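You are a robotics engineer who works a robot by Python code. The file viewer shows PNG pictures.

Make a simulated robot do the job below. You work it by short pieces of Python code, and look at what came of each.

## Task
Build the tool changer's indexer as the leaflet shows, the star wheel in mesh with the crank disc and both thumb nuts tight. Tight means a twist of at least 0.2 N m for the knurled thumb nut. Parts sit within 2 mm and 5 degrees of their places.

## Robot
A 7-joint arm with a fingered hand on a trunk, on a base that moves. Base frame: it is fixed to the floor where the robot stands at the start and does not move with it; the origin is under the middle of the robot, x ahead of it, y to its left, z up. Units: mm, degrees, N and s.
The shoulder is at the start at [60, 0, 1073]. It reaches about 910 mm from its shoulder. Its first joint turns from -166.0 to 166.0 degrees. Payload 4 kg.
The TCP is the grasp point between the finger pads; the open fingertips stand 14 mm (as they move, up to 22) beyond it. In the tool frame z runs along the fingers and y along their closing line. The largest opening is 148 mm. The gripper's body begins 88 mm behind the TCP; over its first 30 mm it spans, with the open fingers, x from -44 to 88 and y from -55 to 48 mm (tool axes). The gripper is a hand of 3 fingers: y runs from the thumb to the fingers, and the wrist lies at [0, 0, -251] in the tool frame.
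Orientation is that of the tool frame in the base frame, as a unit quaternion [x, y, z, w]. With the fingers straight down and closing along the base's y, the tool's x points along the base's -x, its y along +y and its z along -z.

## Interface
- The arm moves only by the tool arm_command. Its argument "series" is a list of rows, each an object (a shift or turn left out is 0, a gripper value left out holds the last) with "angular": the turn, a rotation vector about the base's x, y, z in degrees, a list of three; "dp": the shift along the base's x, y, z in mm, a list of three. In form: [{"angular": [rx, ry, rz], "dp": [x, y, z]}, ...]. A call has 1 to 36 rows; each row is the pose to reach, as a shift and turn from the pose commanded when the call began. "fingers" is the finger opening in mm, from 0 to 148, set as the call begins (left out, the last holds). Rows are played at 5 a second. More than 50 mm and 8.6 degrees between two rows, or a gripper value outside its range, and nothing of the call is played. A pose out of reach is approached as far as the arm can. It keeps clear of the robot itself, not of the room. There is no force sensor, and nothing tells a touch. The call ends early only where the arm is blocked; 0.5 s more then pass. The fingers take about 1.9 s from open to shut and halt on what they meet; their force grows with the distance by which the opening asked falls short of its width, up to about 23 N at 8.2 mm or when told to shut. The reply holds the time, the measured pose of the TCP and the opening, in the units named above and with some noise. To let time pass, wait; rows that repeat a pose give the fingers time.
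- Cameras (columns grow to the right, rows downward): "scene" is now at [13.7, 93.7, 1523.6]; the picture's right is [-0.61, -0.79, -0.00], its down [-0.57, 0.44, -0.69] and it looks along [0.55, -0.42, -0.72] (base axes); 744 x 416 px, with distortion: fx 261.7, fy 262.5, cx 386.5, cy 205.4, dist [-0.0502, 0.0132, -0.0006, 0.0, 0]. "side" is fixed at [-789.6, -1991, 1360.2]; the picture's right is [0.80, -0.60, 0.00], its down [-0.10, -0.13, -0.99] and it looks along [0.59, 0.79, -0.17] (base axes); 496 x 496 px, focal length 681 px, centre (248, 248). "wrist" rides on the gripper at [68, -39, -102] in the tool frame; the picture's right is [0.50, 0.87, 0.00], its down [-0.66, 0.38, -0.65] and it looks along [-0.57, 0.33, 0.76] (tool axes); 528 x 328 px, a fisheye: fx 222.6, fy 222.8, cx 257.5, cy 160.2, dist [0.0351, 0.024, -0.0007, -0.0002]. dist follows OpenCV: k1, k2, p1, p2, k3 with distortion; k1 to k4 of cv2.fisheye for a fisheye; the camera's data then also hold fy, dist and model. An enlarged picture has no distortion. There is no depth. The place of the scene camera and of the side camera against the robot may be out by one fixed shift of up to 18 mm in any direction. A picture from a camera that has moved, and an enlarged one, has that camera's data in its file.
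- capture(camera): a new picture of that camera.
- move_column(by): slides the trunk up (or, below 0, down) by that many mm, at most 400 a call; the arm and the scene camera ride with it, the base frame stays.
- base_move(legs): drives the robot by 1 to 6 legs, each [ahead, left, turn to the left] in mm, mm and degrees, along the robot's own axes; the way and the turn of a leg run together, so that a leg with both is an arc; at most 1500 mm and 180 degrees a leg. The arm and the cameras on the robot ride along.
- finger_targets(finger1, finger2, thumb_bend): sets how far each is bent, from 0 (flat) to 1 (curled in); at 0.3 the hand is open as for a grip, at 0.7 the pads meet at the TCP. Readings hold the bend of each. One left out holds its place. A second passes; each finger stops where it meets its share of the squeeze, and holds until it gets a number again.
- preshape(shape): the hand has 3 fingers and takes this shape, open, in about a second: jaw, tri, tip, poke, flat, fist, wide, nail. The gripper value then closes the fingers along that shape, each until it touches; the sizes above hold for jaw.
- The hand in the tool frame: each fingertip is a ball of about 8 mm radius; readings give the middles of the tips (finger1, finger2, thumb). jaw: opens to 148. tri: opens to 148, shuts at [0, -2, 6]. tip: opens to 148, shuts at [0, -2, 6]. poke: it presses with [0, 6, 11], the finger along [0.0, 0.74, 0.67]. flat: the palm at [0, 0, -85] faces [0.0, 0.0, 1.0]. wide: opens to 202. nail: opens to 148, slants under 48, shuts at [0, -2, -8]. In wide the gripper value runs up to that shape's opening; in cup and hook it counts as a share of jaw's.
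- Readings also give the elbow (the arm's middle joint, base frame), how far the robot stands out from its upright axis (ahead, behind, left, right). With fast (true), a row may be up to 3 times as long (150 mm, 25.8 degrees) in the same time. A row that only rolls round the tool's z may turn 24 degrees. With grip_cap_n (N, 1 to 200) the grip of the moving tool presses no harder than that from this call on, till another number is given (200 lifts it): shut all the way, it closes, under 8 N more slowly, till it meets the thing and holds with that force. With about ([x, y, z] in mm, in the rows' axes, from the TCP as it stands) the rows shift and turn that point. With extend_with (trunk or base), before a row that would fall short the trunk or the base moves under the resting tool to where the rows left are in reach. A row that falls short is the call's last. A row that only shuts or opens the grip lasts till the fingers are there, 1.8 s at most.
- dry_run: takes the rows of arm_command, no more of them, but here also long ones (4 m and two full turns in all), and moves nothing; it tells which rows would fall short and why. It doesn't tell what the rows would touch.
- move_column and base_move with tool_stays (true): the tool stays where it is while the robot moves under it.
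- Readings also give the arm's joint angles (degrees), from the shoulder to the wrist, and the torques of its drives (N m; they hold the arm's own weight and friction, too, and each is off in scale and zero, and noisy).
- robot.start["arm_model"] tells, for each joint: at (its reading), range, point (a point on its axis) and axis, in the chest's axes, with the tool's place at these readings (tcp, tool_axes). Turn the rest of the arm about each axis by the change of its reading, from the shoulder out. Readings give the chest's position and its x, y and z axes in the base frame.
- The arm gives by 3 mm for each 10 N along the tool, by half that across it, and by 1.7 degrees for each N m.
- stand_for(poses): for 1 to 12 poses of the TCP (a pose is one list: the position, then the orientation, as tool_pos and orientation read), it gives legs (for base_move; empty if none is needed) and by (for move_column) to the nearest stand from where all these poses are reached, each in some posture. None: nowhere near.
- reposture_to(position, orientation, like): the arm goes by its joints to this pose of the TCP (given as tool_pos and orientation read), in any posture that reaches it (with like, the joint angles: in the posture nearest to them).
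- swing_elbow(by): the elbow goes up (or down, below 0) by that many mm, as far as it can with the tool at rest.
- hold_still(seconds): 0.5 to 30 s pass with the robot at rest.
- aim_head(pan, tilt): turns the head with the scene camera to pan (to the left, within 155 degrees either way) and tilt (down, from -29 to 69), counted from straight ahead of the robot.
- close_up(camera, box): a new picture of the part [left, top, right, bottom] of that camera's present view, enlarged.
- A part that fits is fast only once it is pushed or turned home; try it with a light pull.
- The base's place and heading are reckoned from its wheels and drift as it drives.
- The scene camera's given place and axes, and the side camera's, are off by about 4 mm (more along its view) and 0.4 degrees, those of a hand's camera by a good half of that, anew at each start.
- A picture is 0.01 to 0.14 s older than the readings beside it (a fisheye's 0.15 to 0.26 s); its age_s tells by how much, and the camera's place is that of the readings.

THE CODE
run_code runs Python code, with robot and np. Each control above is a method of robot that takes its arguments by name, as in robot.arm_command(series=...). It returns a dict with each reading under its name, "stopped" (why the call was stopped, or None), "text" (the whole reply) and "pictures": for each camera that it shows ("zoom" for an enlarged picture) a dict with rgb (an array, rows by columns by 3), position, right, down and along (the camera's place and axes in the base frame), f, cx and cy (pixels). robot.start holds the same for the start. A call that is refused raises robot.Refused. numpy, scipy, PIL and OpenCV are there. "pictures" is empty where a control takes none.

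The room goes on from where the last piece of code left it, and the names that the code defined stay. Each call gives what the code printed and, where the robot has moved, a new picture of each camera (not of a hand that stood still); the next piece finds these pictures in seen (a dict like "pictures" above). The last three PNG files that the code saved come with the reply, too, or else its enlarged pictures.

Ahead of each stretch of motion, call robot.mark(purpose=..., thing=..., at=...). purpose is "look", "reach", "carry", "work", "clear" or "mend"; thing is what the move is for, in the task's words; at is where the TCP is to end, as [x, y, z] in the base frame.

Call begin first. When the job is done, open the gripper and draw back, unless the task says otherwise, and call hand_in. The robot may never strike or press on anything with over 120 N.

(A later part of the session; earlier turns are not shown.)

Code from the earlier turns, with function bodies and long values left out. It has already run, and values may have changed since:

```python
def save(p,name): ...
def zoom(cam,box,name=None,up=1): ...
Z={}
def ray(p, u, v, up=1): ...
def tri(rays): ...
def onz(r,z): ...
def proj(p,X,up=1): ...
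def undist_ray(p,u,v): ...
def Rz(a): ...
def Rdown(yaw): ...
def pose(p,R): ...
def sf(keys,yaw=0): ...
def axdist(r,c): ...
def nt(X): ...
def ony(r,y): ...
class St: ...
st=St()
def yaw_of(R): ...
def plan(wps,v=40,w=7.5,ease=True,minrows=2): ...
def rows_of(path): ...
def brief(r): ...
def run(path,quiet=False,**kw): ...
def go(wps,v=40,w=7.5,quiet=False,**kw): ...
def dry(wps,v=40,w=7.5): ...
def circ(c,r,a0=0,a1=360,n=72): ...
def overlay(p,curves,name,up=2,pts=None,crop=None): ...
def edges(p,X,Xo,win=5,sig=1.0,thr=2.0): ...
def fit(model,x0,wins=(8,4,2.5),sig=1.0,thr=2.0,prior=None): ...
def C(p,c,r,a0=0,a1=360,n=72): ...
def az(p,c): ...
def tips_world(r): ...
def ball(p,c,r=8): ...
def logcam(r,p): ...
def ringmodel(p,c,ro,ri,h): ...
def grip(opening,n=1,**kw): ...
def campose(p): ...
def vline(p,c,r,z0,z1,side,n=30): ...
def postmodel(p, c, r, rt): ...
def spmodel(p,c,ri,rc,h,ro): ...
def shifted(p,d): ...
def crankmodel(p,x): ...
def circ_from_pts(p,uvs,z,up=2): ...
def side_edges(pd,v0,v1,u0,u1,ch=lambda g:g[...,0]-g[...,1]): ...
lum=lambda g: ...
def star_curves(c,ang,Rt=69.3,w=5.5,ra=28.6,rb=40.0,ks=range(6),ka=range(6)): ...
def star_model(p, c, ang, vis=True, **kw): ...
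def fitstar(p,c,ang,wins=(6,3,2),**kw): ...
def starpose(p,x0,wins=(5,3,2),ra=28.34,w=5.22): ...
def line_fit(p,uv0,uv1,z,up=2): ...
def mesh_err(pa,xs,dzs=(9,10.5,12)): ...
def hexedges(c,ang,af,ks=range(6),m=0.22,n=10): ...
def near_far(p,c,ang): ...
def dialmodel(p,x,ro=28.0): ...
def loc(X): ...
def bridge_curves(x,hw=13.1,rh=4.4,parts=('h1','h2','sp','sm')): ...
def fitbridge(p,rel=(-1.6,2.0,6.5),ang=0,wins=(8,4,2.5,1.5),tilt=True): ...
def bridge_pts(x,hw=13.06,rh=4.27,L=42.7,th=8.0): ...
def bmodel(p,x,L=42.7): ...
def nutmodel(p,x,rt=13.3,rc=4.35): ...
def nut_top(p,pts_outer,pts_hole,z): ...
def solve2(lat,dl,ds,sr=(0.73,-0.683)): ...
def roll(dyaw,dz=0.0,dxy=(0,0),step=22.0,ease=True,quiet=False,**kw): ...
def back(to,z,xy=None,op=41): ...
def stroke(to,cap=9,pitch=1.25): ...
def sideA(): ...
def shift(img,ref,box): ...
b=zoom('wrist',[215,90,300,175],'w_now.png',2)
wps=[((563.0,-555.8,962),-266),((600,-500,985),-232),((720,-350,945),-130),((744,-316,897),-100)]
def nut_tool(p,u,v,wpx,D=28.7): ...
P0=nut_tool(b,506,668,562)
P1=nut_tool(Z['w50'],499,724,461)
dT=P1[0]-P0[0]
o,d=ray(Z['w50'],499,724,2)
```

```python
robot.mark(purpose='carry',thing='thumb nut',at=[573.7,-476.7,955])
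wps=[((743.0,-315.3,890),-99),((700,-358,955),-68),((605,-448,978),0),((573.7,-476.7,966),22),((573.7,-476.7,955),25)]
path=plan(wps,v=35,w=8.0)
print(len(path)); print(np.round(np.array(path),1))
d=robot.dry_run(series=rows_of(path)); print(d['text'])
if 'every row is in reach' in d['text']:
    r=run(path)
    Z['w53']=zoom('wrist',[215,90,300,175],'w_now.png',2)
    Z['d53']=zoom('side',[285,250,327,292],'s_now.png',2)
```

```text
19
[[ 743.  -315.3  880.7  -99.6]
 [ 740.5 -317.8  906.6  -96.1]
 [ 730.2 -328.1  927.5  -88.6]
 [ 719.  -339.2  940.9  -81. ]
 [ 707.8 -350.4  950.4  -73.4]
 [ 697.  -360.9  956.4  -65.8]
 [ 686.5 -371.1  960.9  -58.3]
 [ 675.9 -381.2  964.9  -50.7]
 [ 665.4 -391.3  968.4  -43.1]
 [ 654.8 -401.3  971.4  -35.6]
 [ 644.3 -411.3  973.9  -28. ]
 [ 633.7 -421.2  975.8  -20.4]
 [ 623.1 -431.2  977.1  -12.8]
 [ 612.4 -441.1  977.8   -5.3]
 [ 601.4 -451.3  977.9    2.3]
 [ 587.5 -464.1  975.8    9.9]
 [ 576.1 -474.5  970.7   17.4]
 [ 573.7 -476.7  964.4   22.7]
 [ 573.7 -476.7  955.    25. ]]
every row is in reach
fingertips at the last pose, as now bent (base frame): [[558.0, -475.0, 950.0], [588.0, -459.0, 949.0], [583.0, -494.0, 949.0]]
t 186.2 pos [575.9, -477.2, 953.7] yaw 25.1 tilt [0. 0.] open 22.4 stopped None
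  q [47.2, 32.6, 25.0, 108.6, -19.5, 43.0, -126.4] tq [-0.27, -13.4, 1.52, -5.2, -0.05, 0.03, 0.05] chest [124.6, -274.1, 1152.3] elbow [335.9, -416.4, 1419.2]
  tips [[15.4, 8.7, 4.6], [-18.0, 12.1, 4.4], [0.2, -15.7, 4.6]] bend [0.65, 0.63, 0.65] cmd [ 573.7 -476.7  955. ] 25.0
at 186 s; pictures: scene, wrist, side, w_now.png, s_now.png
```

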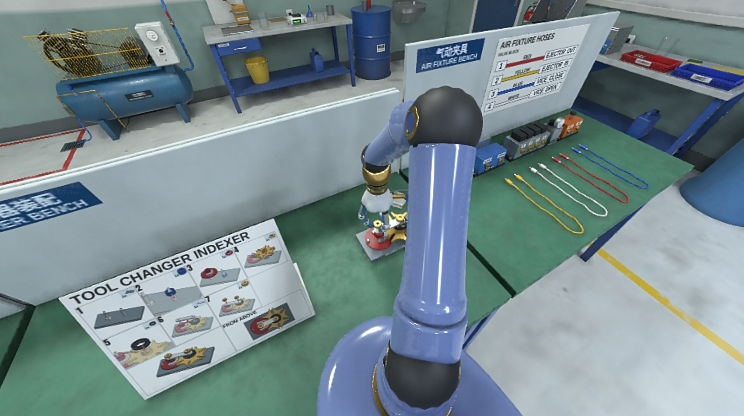

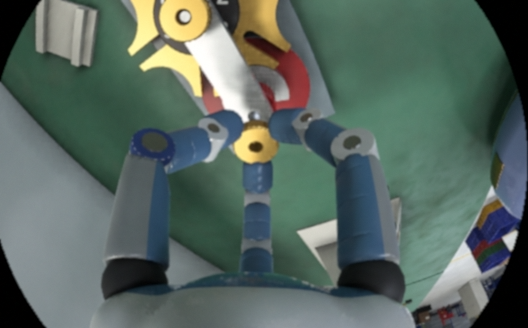

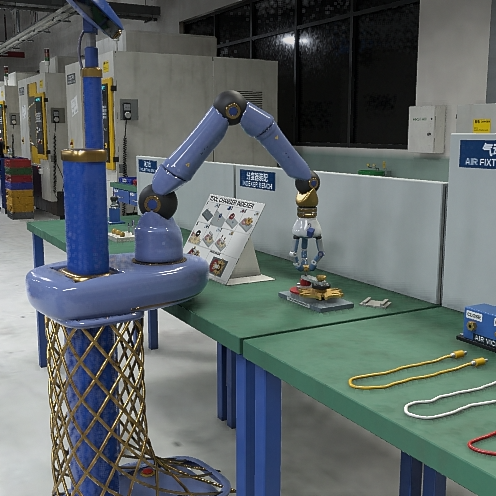

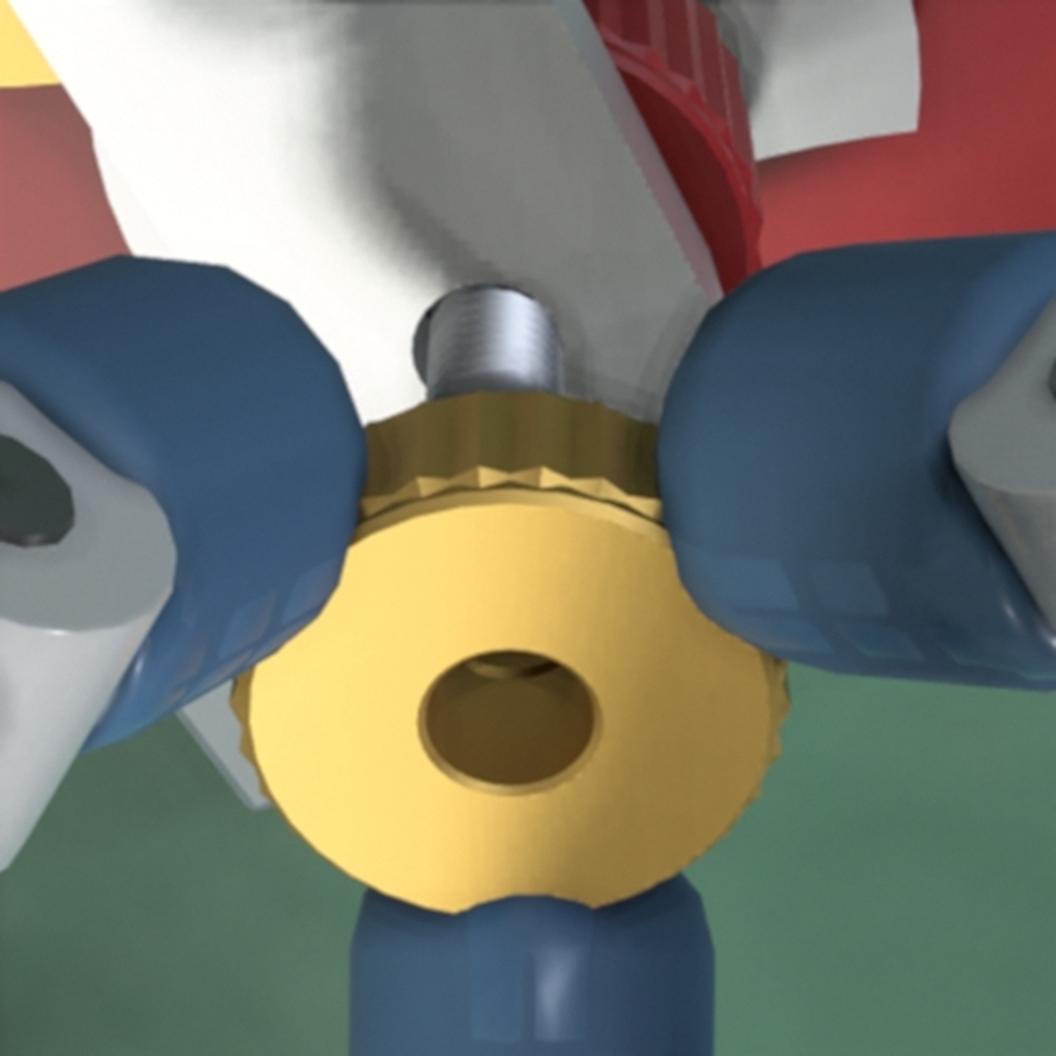

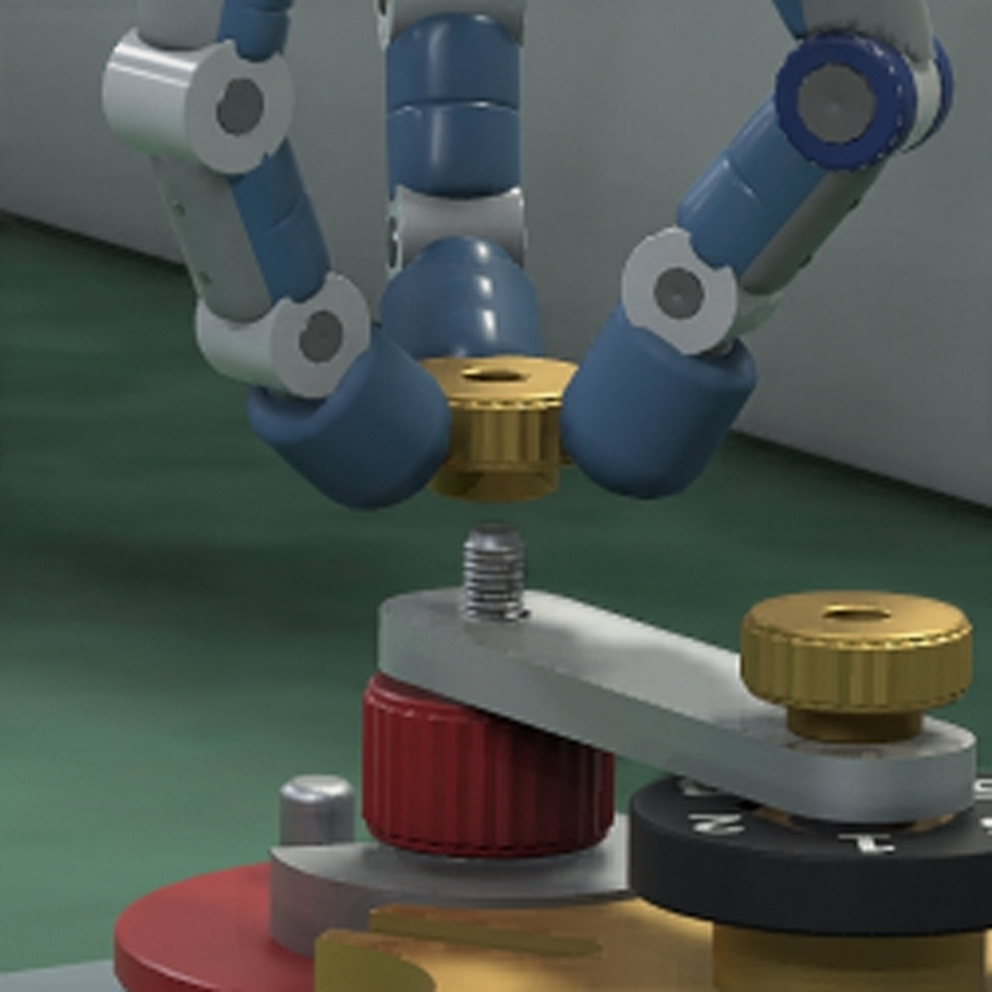

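```python
p=Z['w53']
Pn=nut_tool(p,510,722,560); print('nut',Pn[0],Pn[1])
R=Pn[3]
zb=Pn[1][2]-31.2
o,d=ray(p,494,286,2); E=onz((o,d),zb); h=d[:2]/np.linalg.norm(d[:2])
S=E[:2]+4.0*h
print('stud',S,'off',S-Pn[1][:2],'along',(S-Pn[1][:2])@h, 'h',h)
# hole outline in bridge
c,rad=circ_from_pts(p,[(414,350),(420,322),(436,302),(460,288),(490,283),(420,378)],zb); print(c,rad)
# nut 1 as a fiducial
Z['w53b']=zoom('wrist',[150,0,230,80],'w_b.png',2)
Z['w53c']=zoom('wrist',[232,100,282,150],'w_c.png',2)
Z['d53b']=zoom('side',[296,262,316,282],'s_c.png',2)
```

```text
nut [-4.52  1.82  6.16] [ 578.33 -475.02  948.37]
stud [ 576.98 -478.86] off [-1.36 -3.84] along -3.9003218827559736 h [0.59 0.81]
[ 577.32 -478.71  917.17] 4.524393471569962
at 186 s; pictures: w_b.png, w_c.png, s_c.png
```

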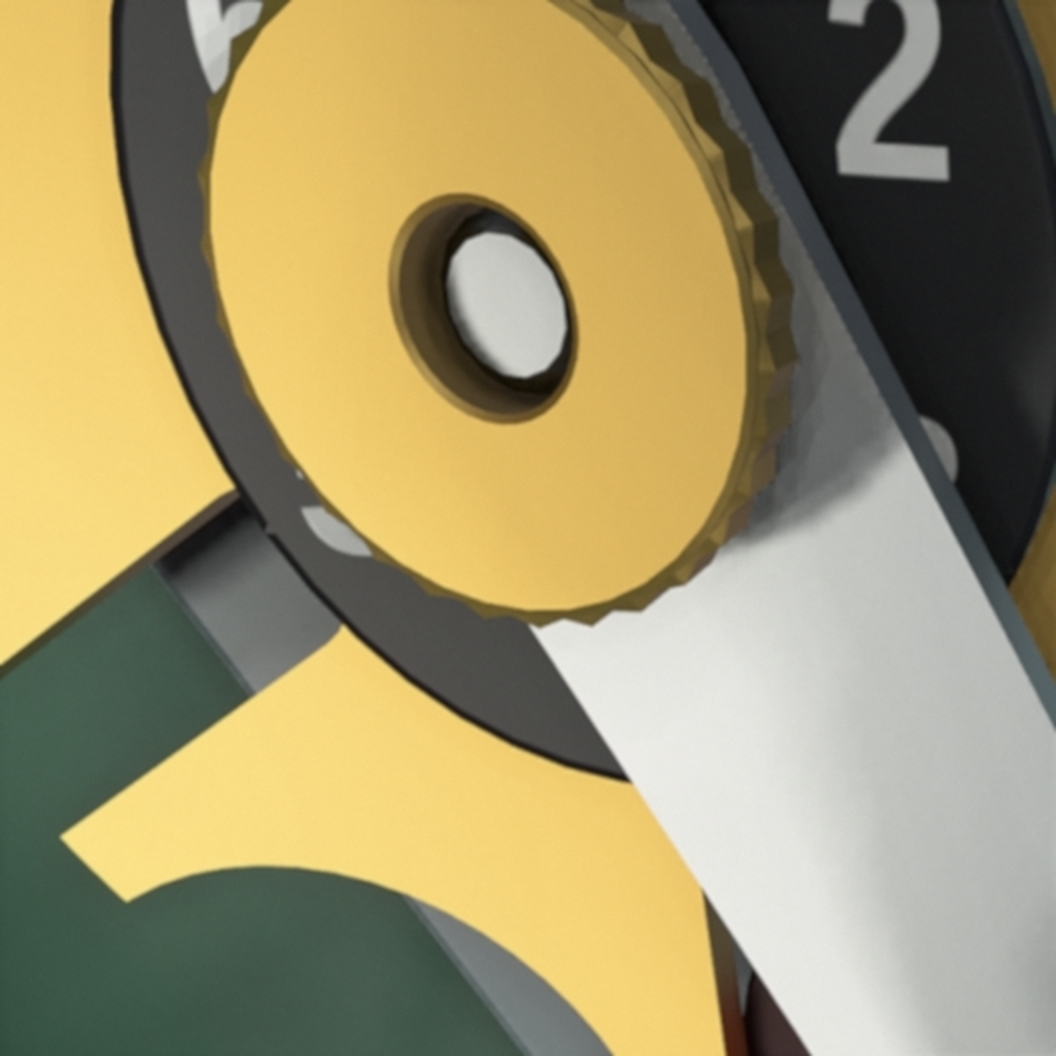

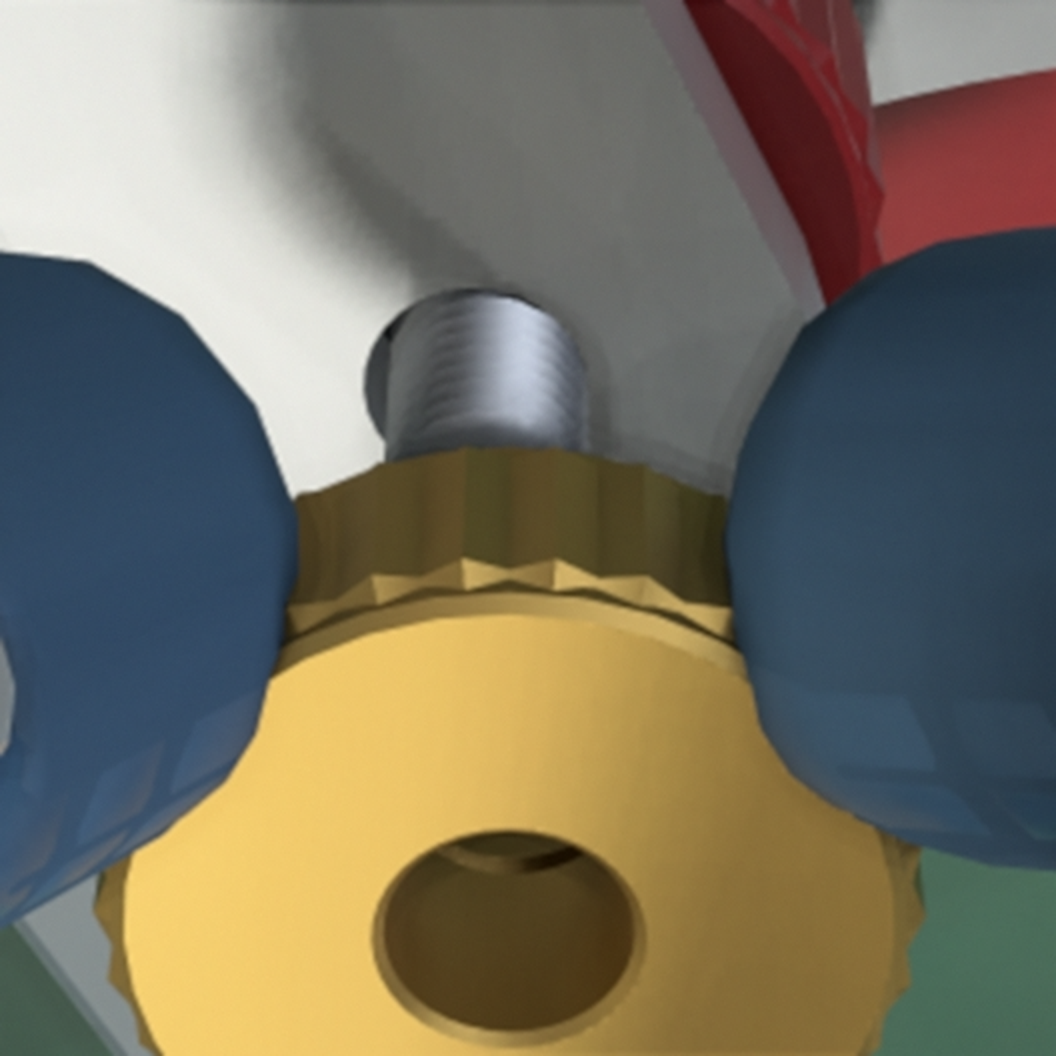

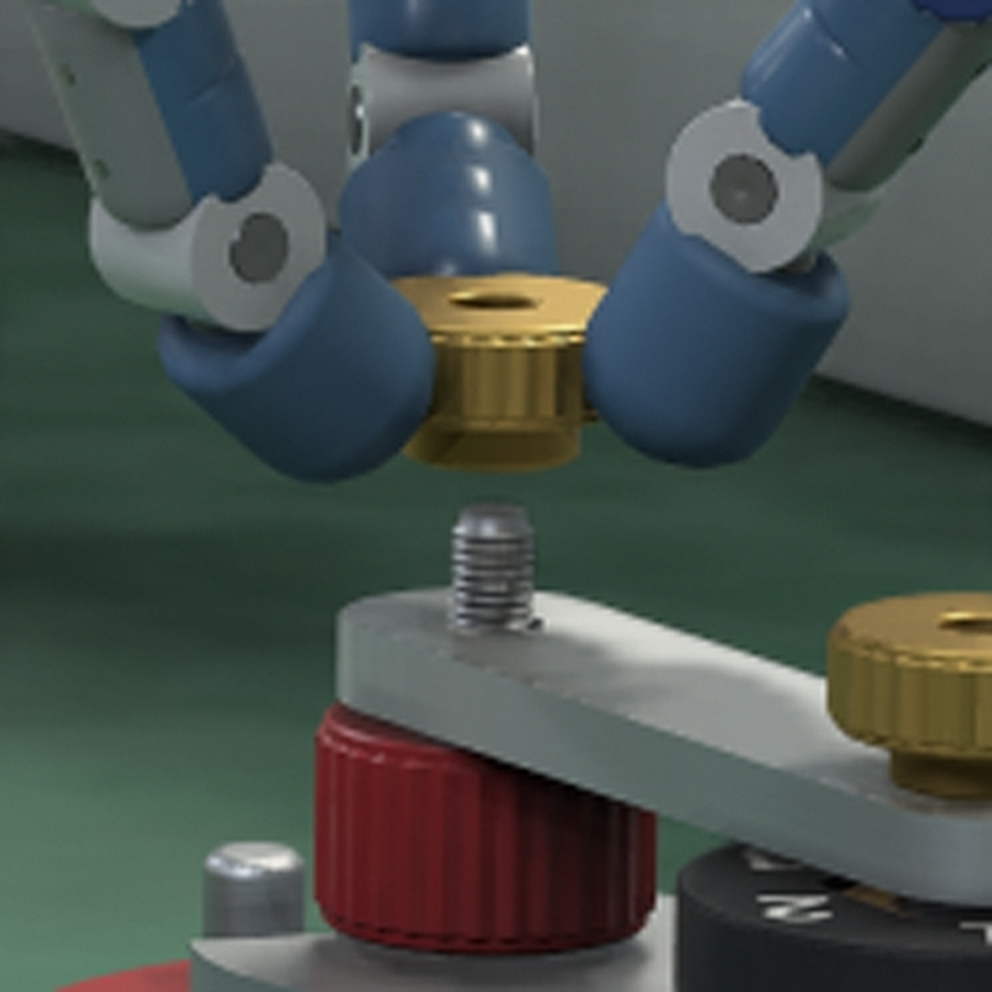

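```python
from scipy.optimize import least_squares
def tray(p,u,v):
    t,R=campose(p); o,d=ray(p,u,v,2); return R.T@(o-t),R.T@d   # tool frame
def hit(od,z): o,d=od; return o+d*(z-o[2])/d[2]
aw=np.array([-0.867,0.498]); rt=np.array([0.498,0.867])
# bias check at B : (nut centre, width, height over bridge, near edge of round end)
for (u,v,w,hh,eu,ev) in [(515,716,563,19.55,505,241),(470,712,565,19.55,490,239),(500,663,560,16.25,495,218),(500,700,566,18.5,520,238),(505,674,562,19.55,525,205)]:
    P=nut_tool(b,u,v,w)[0]
    E=hit(tray(b,eu,ev),P[2]+hh)
    dd=E[:2]-P[:2]
    print(P,'edge dist',np.linalg.norm(dd))
# nut 1 as landmark
q=Z['w53b']
pts=[(210,200),(222,330),(300,468),(420,570),(550,610),(690,560),(745,420),(742,300),(700,170),(630,75),(265,5)]
for z in (930,932,934):
    print(z,circ_from_pts(q,pts,z), circ_from_pts(q,[(389,280),(410,215),(460,193),(520,215),(565,270),(579,335),(560,400),(505,423),(440,395),(400,335)],z))
print(Pn[1],campose(q)[0],campose(p)[0])
# top face of the held nut
pts2=[(250,715),(265,630),(320,560),(420,515),(510,504),(600,515),(690,580),(760,660),(770,730),(740,815),(670,880),(350,875),(280,805)]
for z in (946,948,950): print(z,circ_from_pts(p,pts2,z),circ_from_pts(p,[(419,720),(445,670),(510,649),(575,670),(602,720),(577,775),(510,796),(445,775)],z))
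```

```text
[-3.81  1.71  5.78] edge dist 16.40664788103477
[-4.56 -0.49  5.53] edge dist 16.224208758274788
[-2.79  0.23  8.13] edge dist 16.581911497248267
[-3.28  0.53  5.74] edge dist 16.114772843307154
[-2.78  0.53  7.37] edge dist 16.20389366670936
930 (array([ 567.25, -558.86,  930.  ]), np.float64(13.542471377621304)) (array([ 567.18, -558.79,  930.  ]), np.float64(4.785963944490844))
932 (array([ 566.66, -558.61,  932.  ]), np.float64(13.328191767204126)) (array([ 566.59, -558.54,  932.  ]), np.float64(4.710236666868117))
934 (array([ 566.07, -558.35,  934.  ]), np.float64(13.11391215679035)) (array([ 566.  , -558.29,  934.  ]), np.float64(4.634509389291633))
[ 578.33 -475.02  948.37] [ 575.01 -478.6   954.52] [ 575.01 -478.6   954.52]
946 (array([ 579.59, -473.39,  946.  ]), np.float64(13.67836146815347)) (array([ 579.46, -473.39,  946.  ]), np.float64(4.854055704667366))
948 (array([ 578.7 , -474.64,  948.  ]), np.float64(13.430565064755498)) (array([ 578.57, -474.64,  948.  ]), np.float64(4.7661199128956575))
950 (array([ 577.8, -475.9,  950. ]), np.float64(13.182768661333318)) (array([ 577.67, -475.9 ,  950.  ]), np.float64(4.678184121181422))
at 186 s; pictures: none, as the robot has not moved
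```

```python
robot.mark(purpose='carry',thing='thumb nut',at=[572.05,-479.35,952.2])
r=run([np.r_[572.6,-478.5,954.0,25],np.r_[572.05,-479.35,952.2,25]])
Z['w54']=zoom('wrist',[215,90,300,175],'w_now.png',2)
Z['w54b']=zoom('wrist',[150,0,230,80],'w_b.png',2)
Z['d54b']=zoom('side',[296,262,316,282],'s_c.png',2)
```

```text
t 187.0 pos [572.4, -479.9, 952.0] yaw 24.8 tilt [0. 0.] open 22.1 stopped None
  q [47.5, 32.8, 24.8, 108.8, -19.7, 42.6, -126.6] tq [-0.03, -13.17, 1.86, -5.52, -0.07, 0.07, 0.04] chest [124.4, -274.0, 1152.3] elbow [336.6, -419.5, 1419.1]
  tips [[15.4, 8.7, 4.6], [-18.5, 12.7, 6.3], [-0.3, -17.4, 6.4]] bend [0.65, 0.63, 0.65] cmd [ 572.05 -479.35  952.2 ] 25.0
at 187 s; pictures: scene, wrist, side, w_now.png, w_b.png, s_c.png
```

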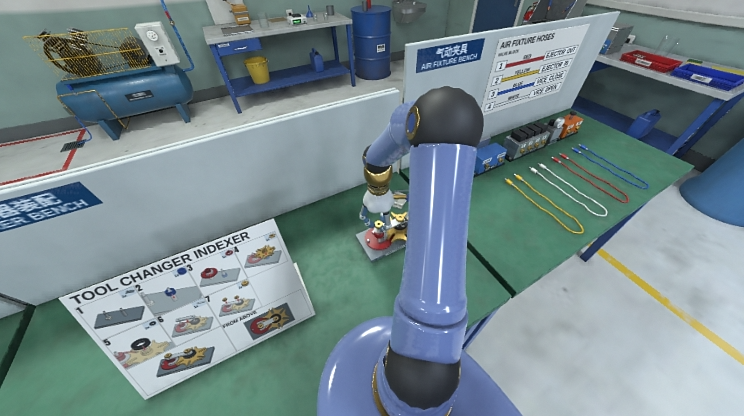

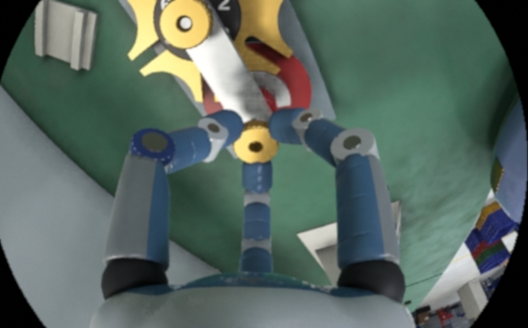

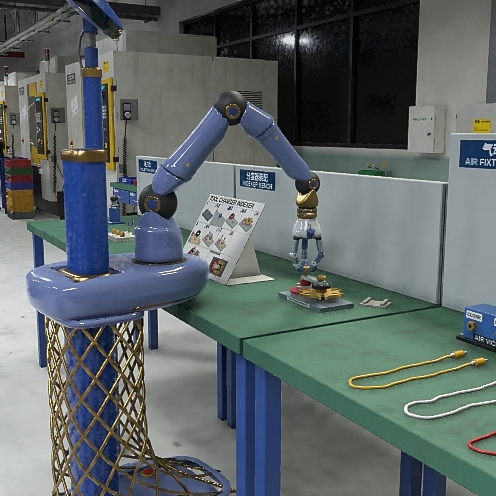

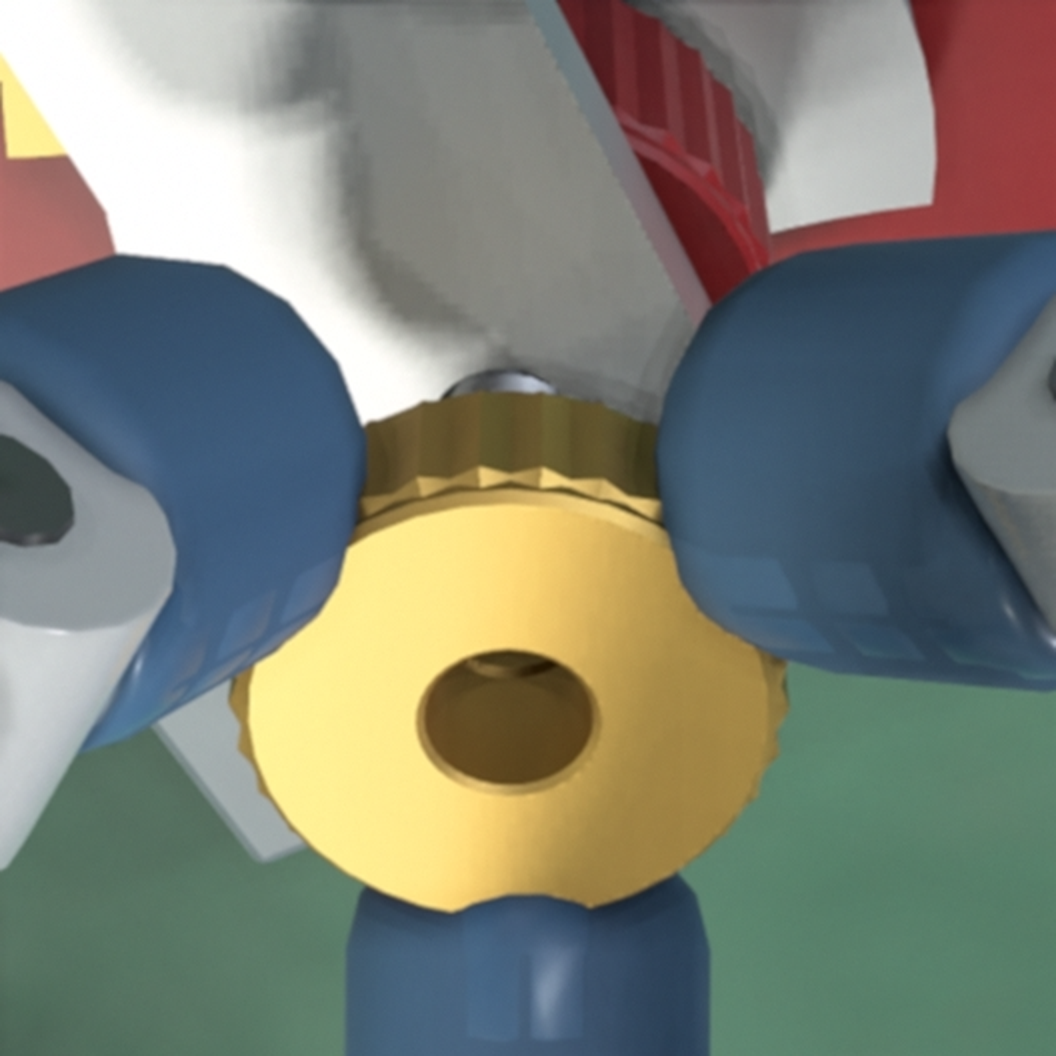

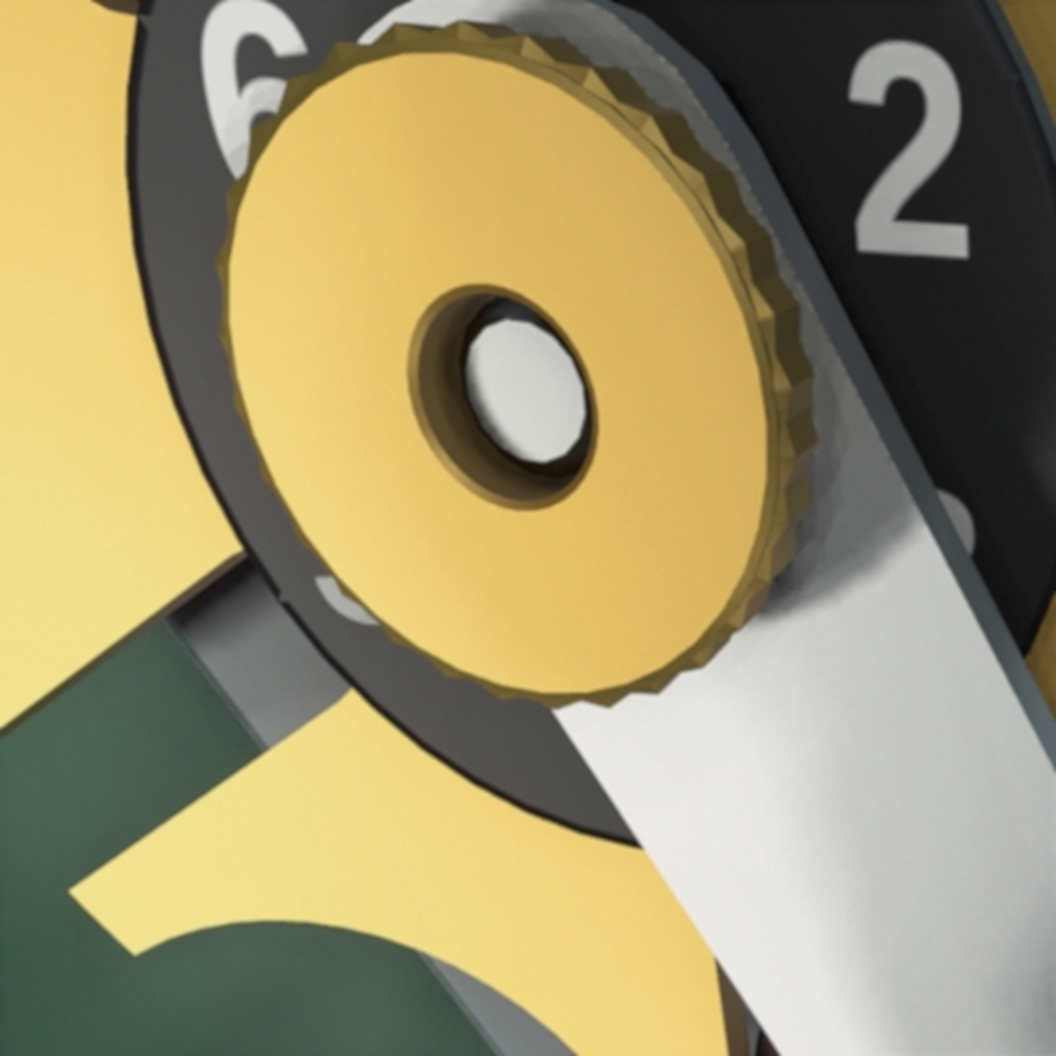

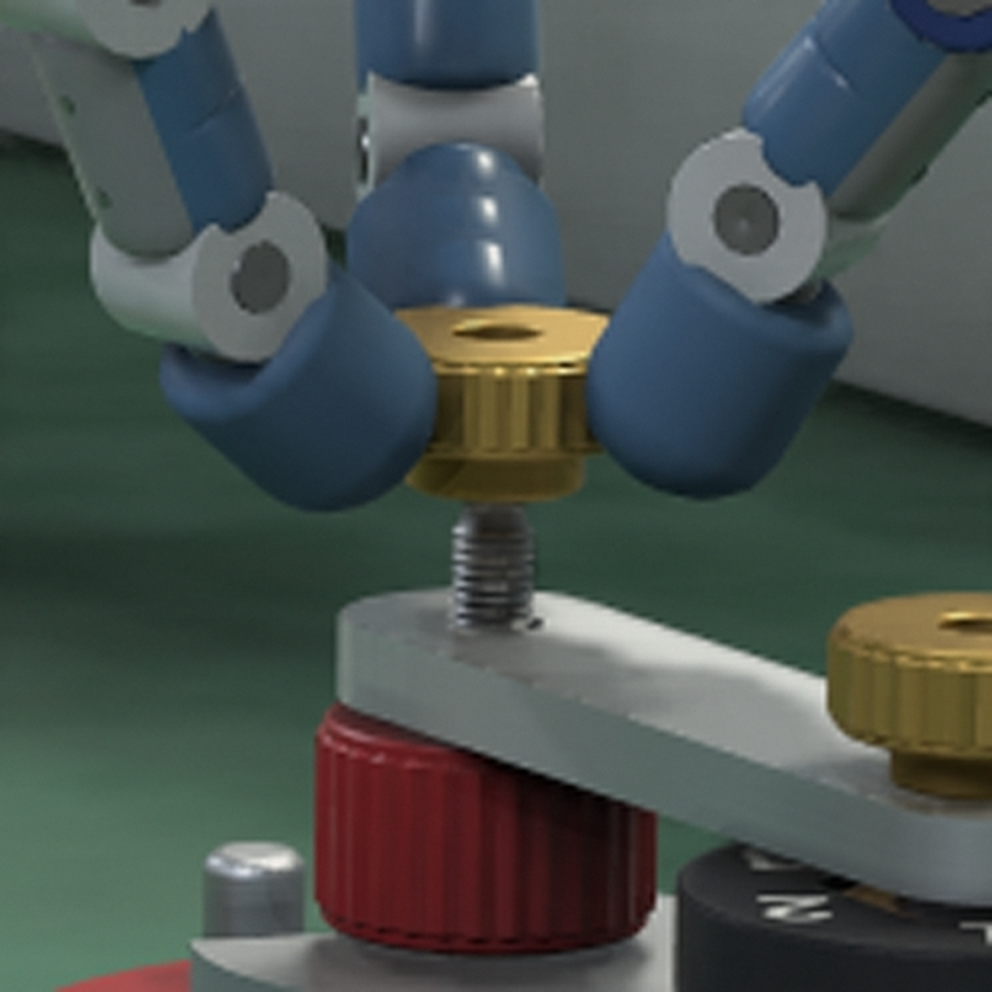

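```python
p=Z['w54']
Pn=nut_tool(p,509,721,560); print('nut',Pn[0],Pn[1])
zb=Pn[1][2]-28.2
o,d=ray(p,508,371,2); E=onz((o,d),zb); h=d[:2]/np.linalg.norm(d[:2])
S=E[:2]+4.0*h; off=S-Pn[1][:2]
print('off',off,'along',off@h,'lat',off@np.array([h[1],-h[0]]))
q=Z['w54b']
n2=circ_from_pts(p,[(x-1,y-1) for x,y in pts2],Pn[1][2]+1.5); print(n2)
n1=circ_from_pts(q,[(229,290),(245,420),(320,555),(440,655),(570,693),(710,645),(768,490),(760,350),(700,190),(580,90),(440,52),(300,105)],n2[0][2]-13.3); print(n1)
print('landmark offset',n1[0][:2]+np.array([10.9,79.3])-n2[0][:2])
```

```text
nut [-4.52  1.76  6.19] [ 577.47 -477.8   945.63]
off [ 0.21 -0.14] along 0.007431962301366613 lat 0.24881550858677245
(array([ 576.99, -478.6 ,  947.13]), np.float64(13.196473397268212))
(array([ 565.88, -557.64,  933.83]), np.float64(13.301583315718778))
landmark offset [-0.21  0.26]
at 187 s; pictures: none, as the robot has not moved
```

```python
robot.mark(purpose='carry',thing='thumb nut',at=[572.05,-478.9,947.0])
r=run([np.r_[572.05,-478.9,950.6,25],np.r_[572.05,-478.9,948.8,25],np.r_[572.05,-478.9,947.0,25]])
Z['w55']=zoom('wrist',[215,90,300,175],'w_now.png',2)
Z['d55b']=zoom('side',[296,262,316,282],'s_c.png',2)
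```

```text
t 187.9 pos [574.2, -479.9, 946.9] yaw 24.8 tilt [0. 0.] open 23.4 stopped None
  q [47.2, 33.4, 24.5, 109.1, -20.0, 41.8, -126.1] tq [0.56, -12.79, 1.79, -5.54, -0.08, 0.11, -0.02] chest [124.4, -274.0, 1152.3] elbow [341.6, -421.8, 1415.4]
  tips [[13.8, 9.5, 4.9], [-19.0, 10.5, 5.4], [-0.7, -17.2, 5.3]] bend [0.66, 0.63, 0.64] cmd [ 572.05 -478.9   947.  ] 25.0
at 188 s; pictures: scene, wrist, side, w_now.png, s_c.png
```

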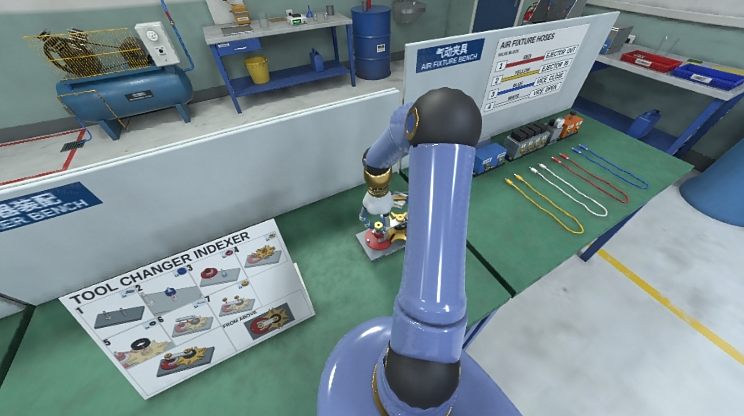

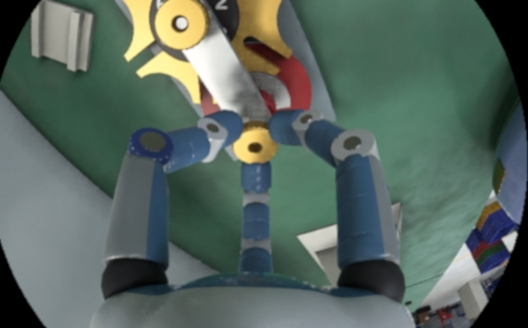

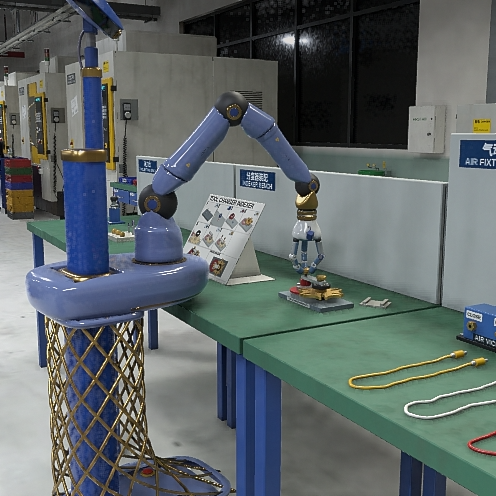

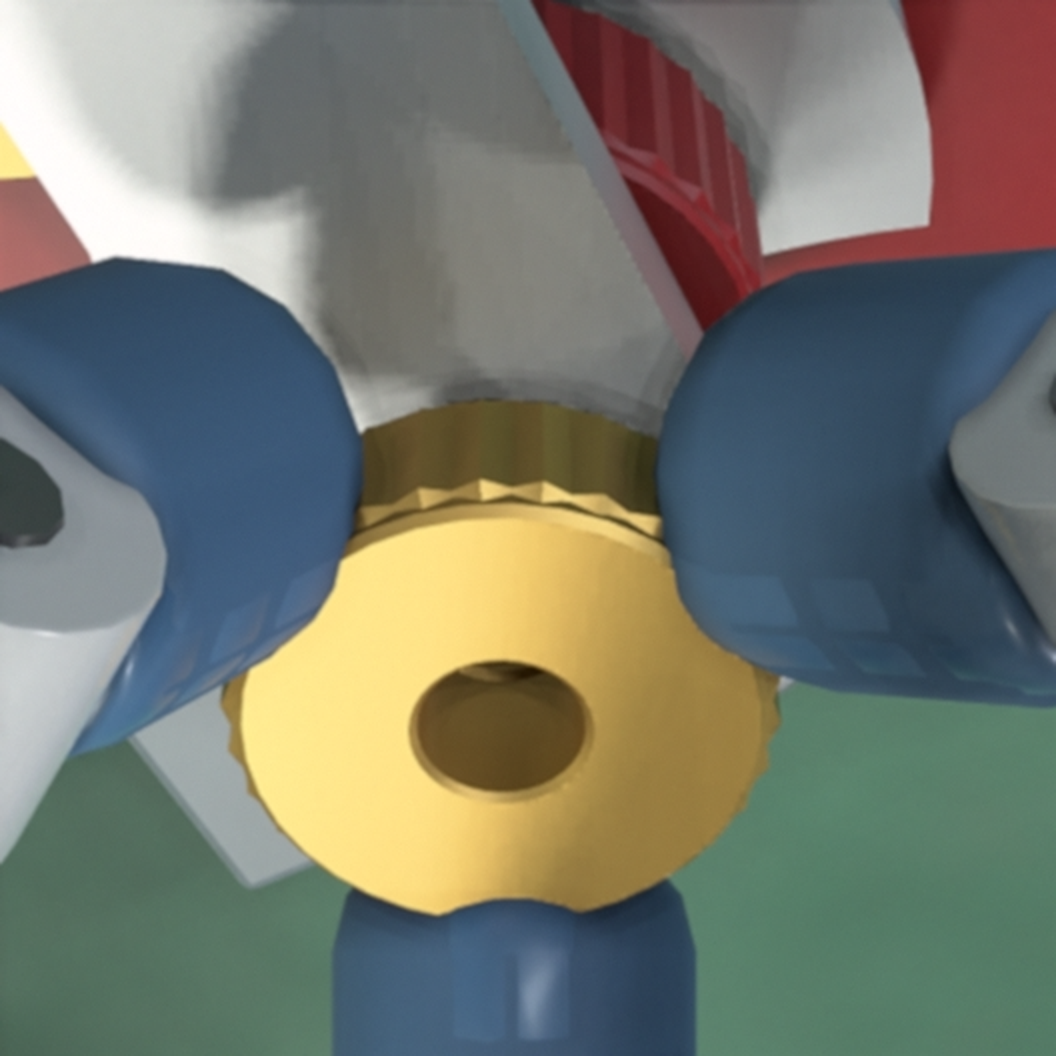

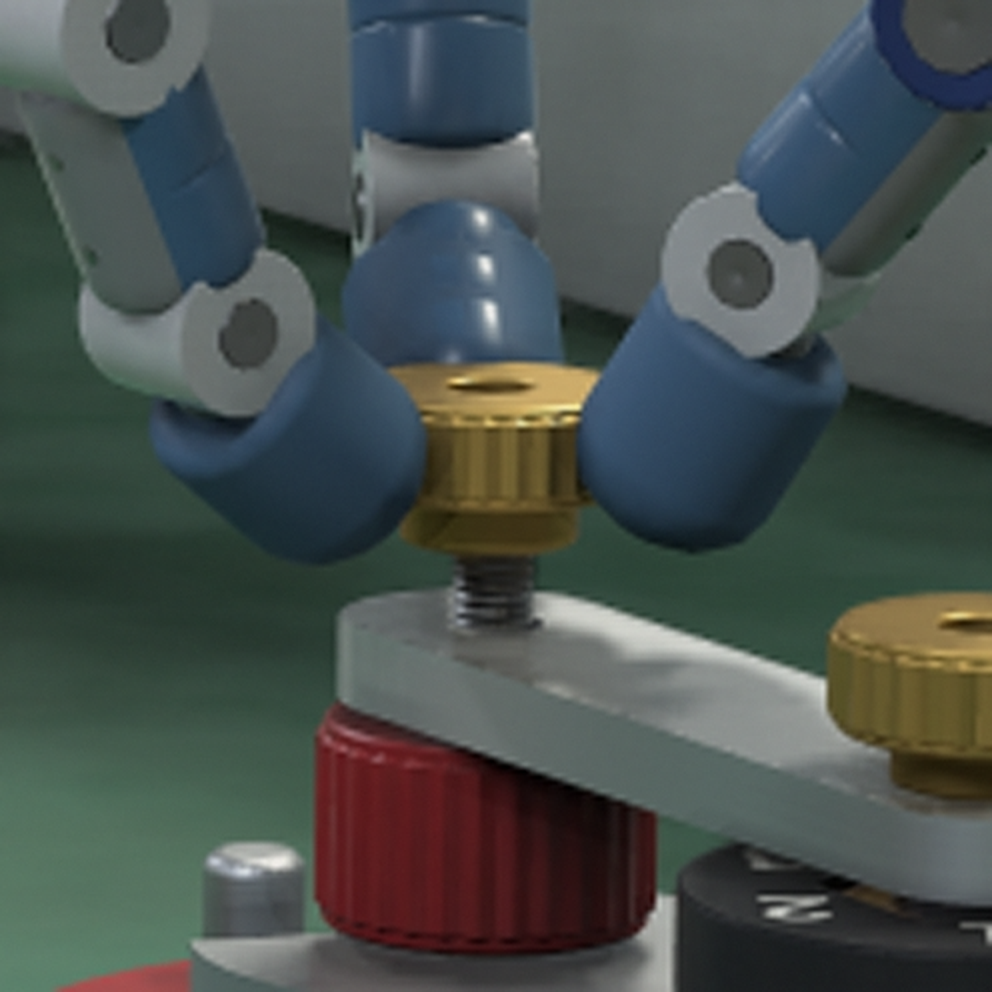

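```python
CA=np.array([573.5,-476.9]); off0=CA-st.p[:2]
angs=np.r_[8,22,np.linspace(44,295,12),305]
path=[]
for a_ in angs:
    c_,s_=np.cos(np.radians(-a_)),np.sin(np.radians(-a_))
    o_=np.array([[c_,-s_],[s_,c_]])@off0*(1-0.6*a_/305)
    z_=np.interp(a_,[0,8,22,44,70,305],[947,946,945,944.3,943.9,942.7])
    path.append(np.r_[CA-o_,z_,25-a_])
print(np.round(np.array(path),1))
robot.mark(purpose='work',thing='thumb nut',at=[float(x) for x in path[-1][:3]])
r=run(path)
Z['w56']=zoom('wrist',[215,90,300,175],'w_now.png',2)
Z['d56b']=zoom('side',[296,262,316,282],'s_c.png',2)
```

```text
[[ 571.8 -478.7  946.    17. ]
 [ 571.5 -478.2  945.     3. ]
 [ 571.3 -477.3  944.3  -19. ]
 [ 571.4 -476.4  943.9  -41.8]
 [ 571.8 -475.7  943.8  -64.6]
 [ 572.5 -475.3  943.7  -87.5]
 [ 573.2 -475.1  943.6 -110.3]
 [ 573.9 -475.2  943.5 -133.1]
 [ 574.5 -475.6  943.3 -155.9]
 [ 574.8 -476.2  943.2 -178.7]
 [ 574.9 -476.7  943.1 -201.5]
 [ 574.7 -477.2  943.  -224.4]
 [ 574.4 -477.6  942.9 -247.2]
 [ 574.  -477.8  942.8 -270. ]
 [ 573.8 -477.8  942.7 -280. ]]
t 191.4 pos [575.8, -480.6, 943.4] yaw 79.9 tilt [ 0.16 -0.01] open 21.8 stopped None
  q [-9.0, 41.8, -48.0, 108.8, 41.5, 48.4, 129.1] tq [-0.35, -12.02, -2.81, -4.16, -0.18, 0.66, 0.01] chest [124.5, -274.2, 1152.3] elbow [429.1, -262.1, 1389.8]
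  tips [[15.5, 8.0, 5.7], [-17.2, 11.3, 4.9], [0.0, -17.7, 5.3]] bend [0.65, 0.63, 0.64] cmd [ 573.82 -477.83  942.7 ] -280.0
at 191 s; pictures: scene, wrist, side, w_now.png, s_c.png
```

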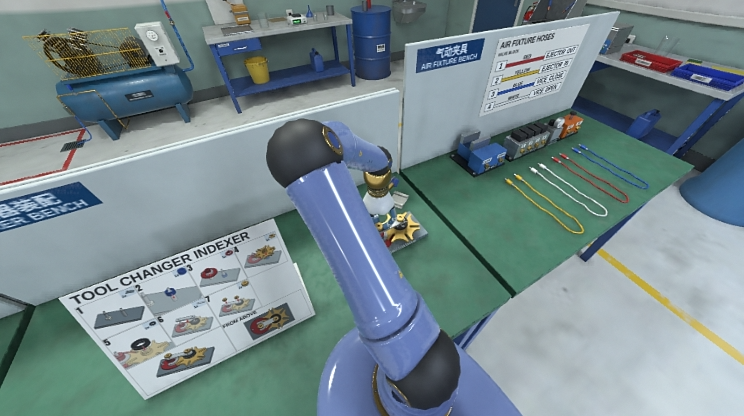

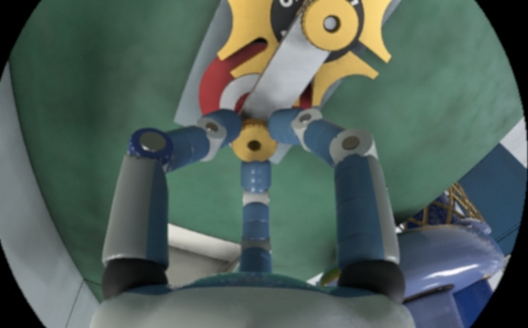

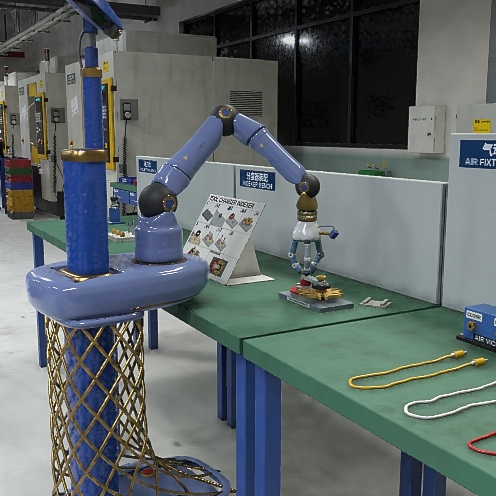

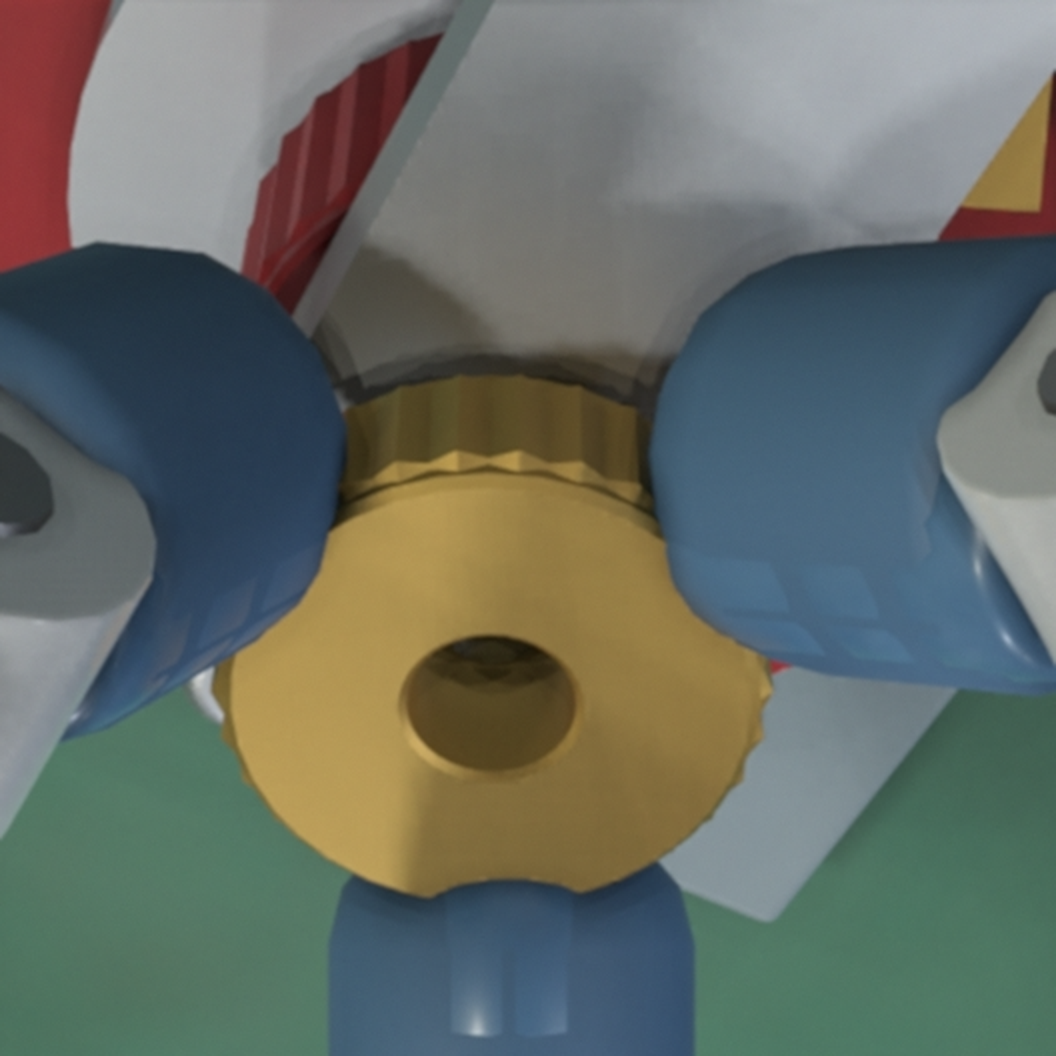

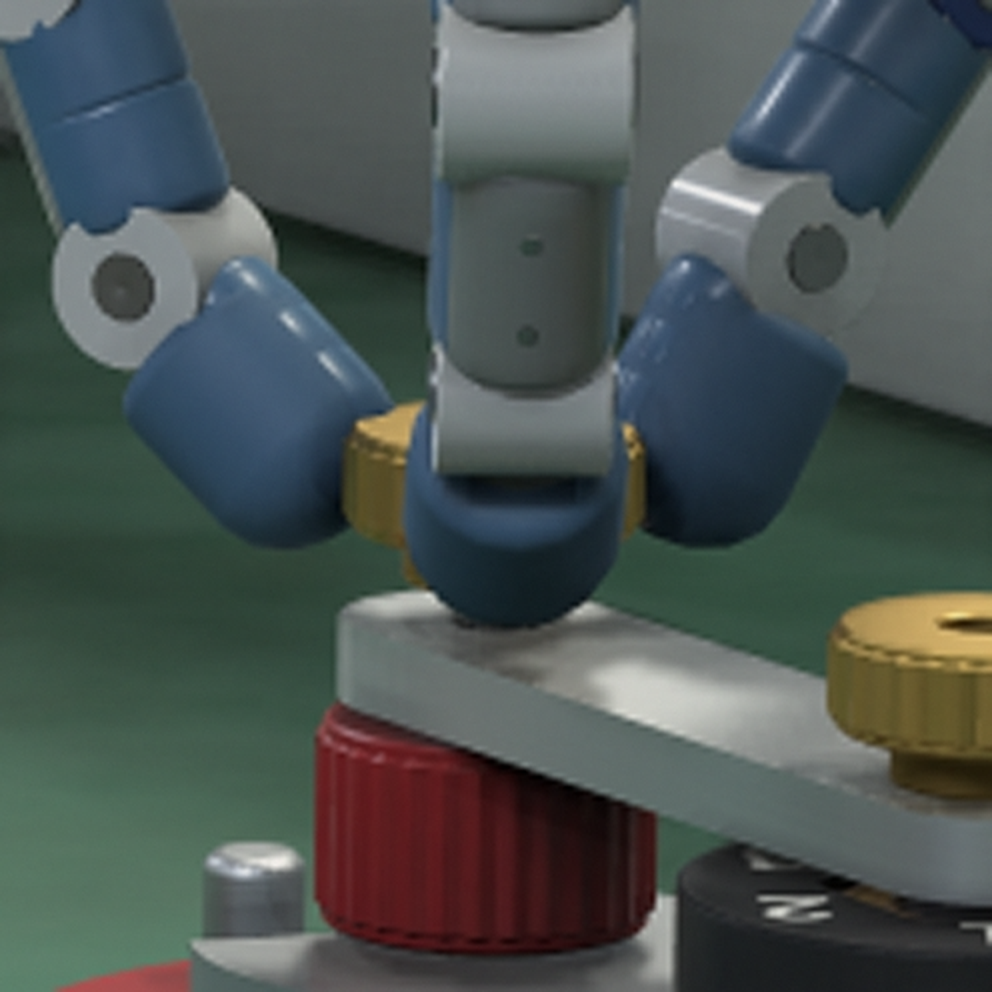

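```python
robot.mark(purpose='work',thing='thumb nut',at=[573.5,-477.0,941.8])
r=back(35,941.8,xy=(573.5,-477.0))
Z['w57']=zoom('wrist',[215,90,300,175],'w_now.png',2)
Z['d57b']=zoom('side',[296,262,316,282],'s_c.png',2)
```

```text
t 195.9 pos [575.4, -477.6, 941.2] yaw 34.8 tilt [-0.33 -0.1 ] open 41.8 stopped None
  q [47.9, 34.5, 26.0, 108.7, -22.1, 42.0, -134.3] tq [0.45, -12.74, 1.94, -5.14, -0.11, 0.02, 0.01] chest [125.0, -273.8, 1151.2] elbow [342.9, -423.5, 1411.9]
  tips [[25.1, 14.3, 6.1], [-23.9, 14.6, 6.1], [0.3, -29.2, 5.8]] bend [0.59, 0.59, 0.59] cmd [ 573.5 -477.   941.8] 35.0
at 196 s; pictures: scene, wrist, side, w_now.png, s_c.png
```

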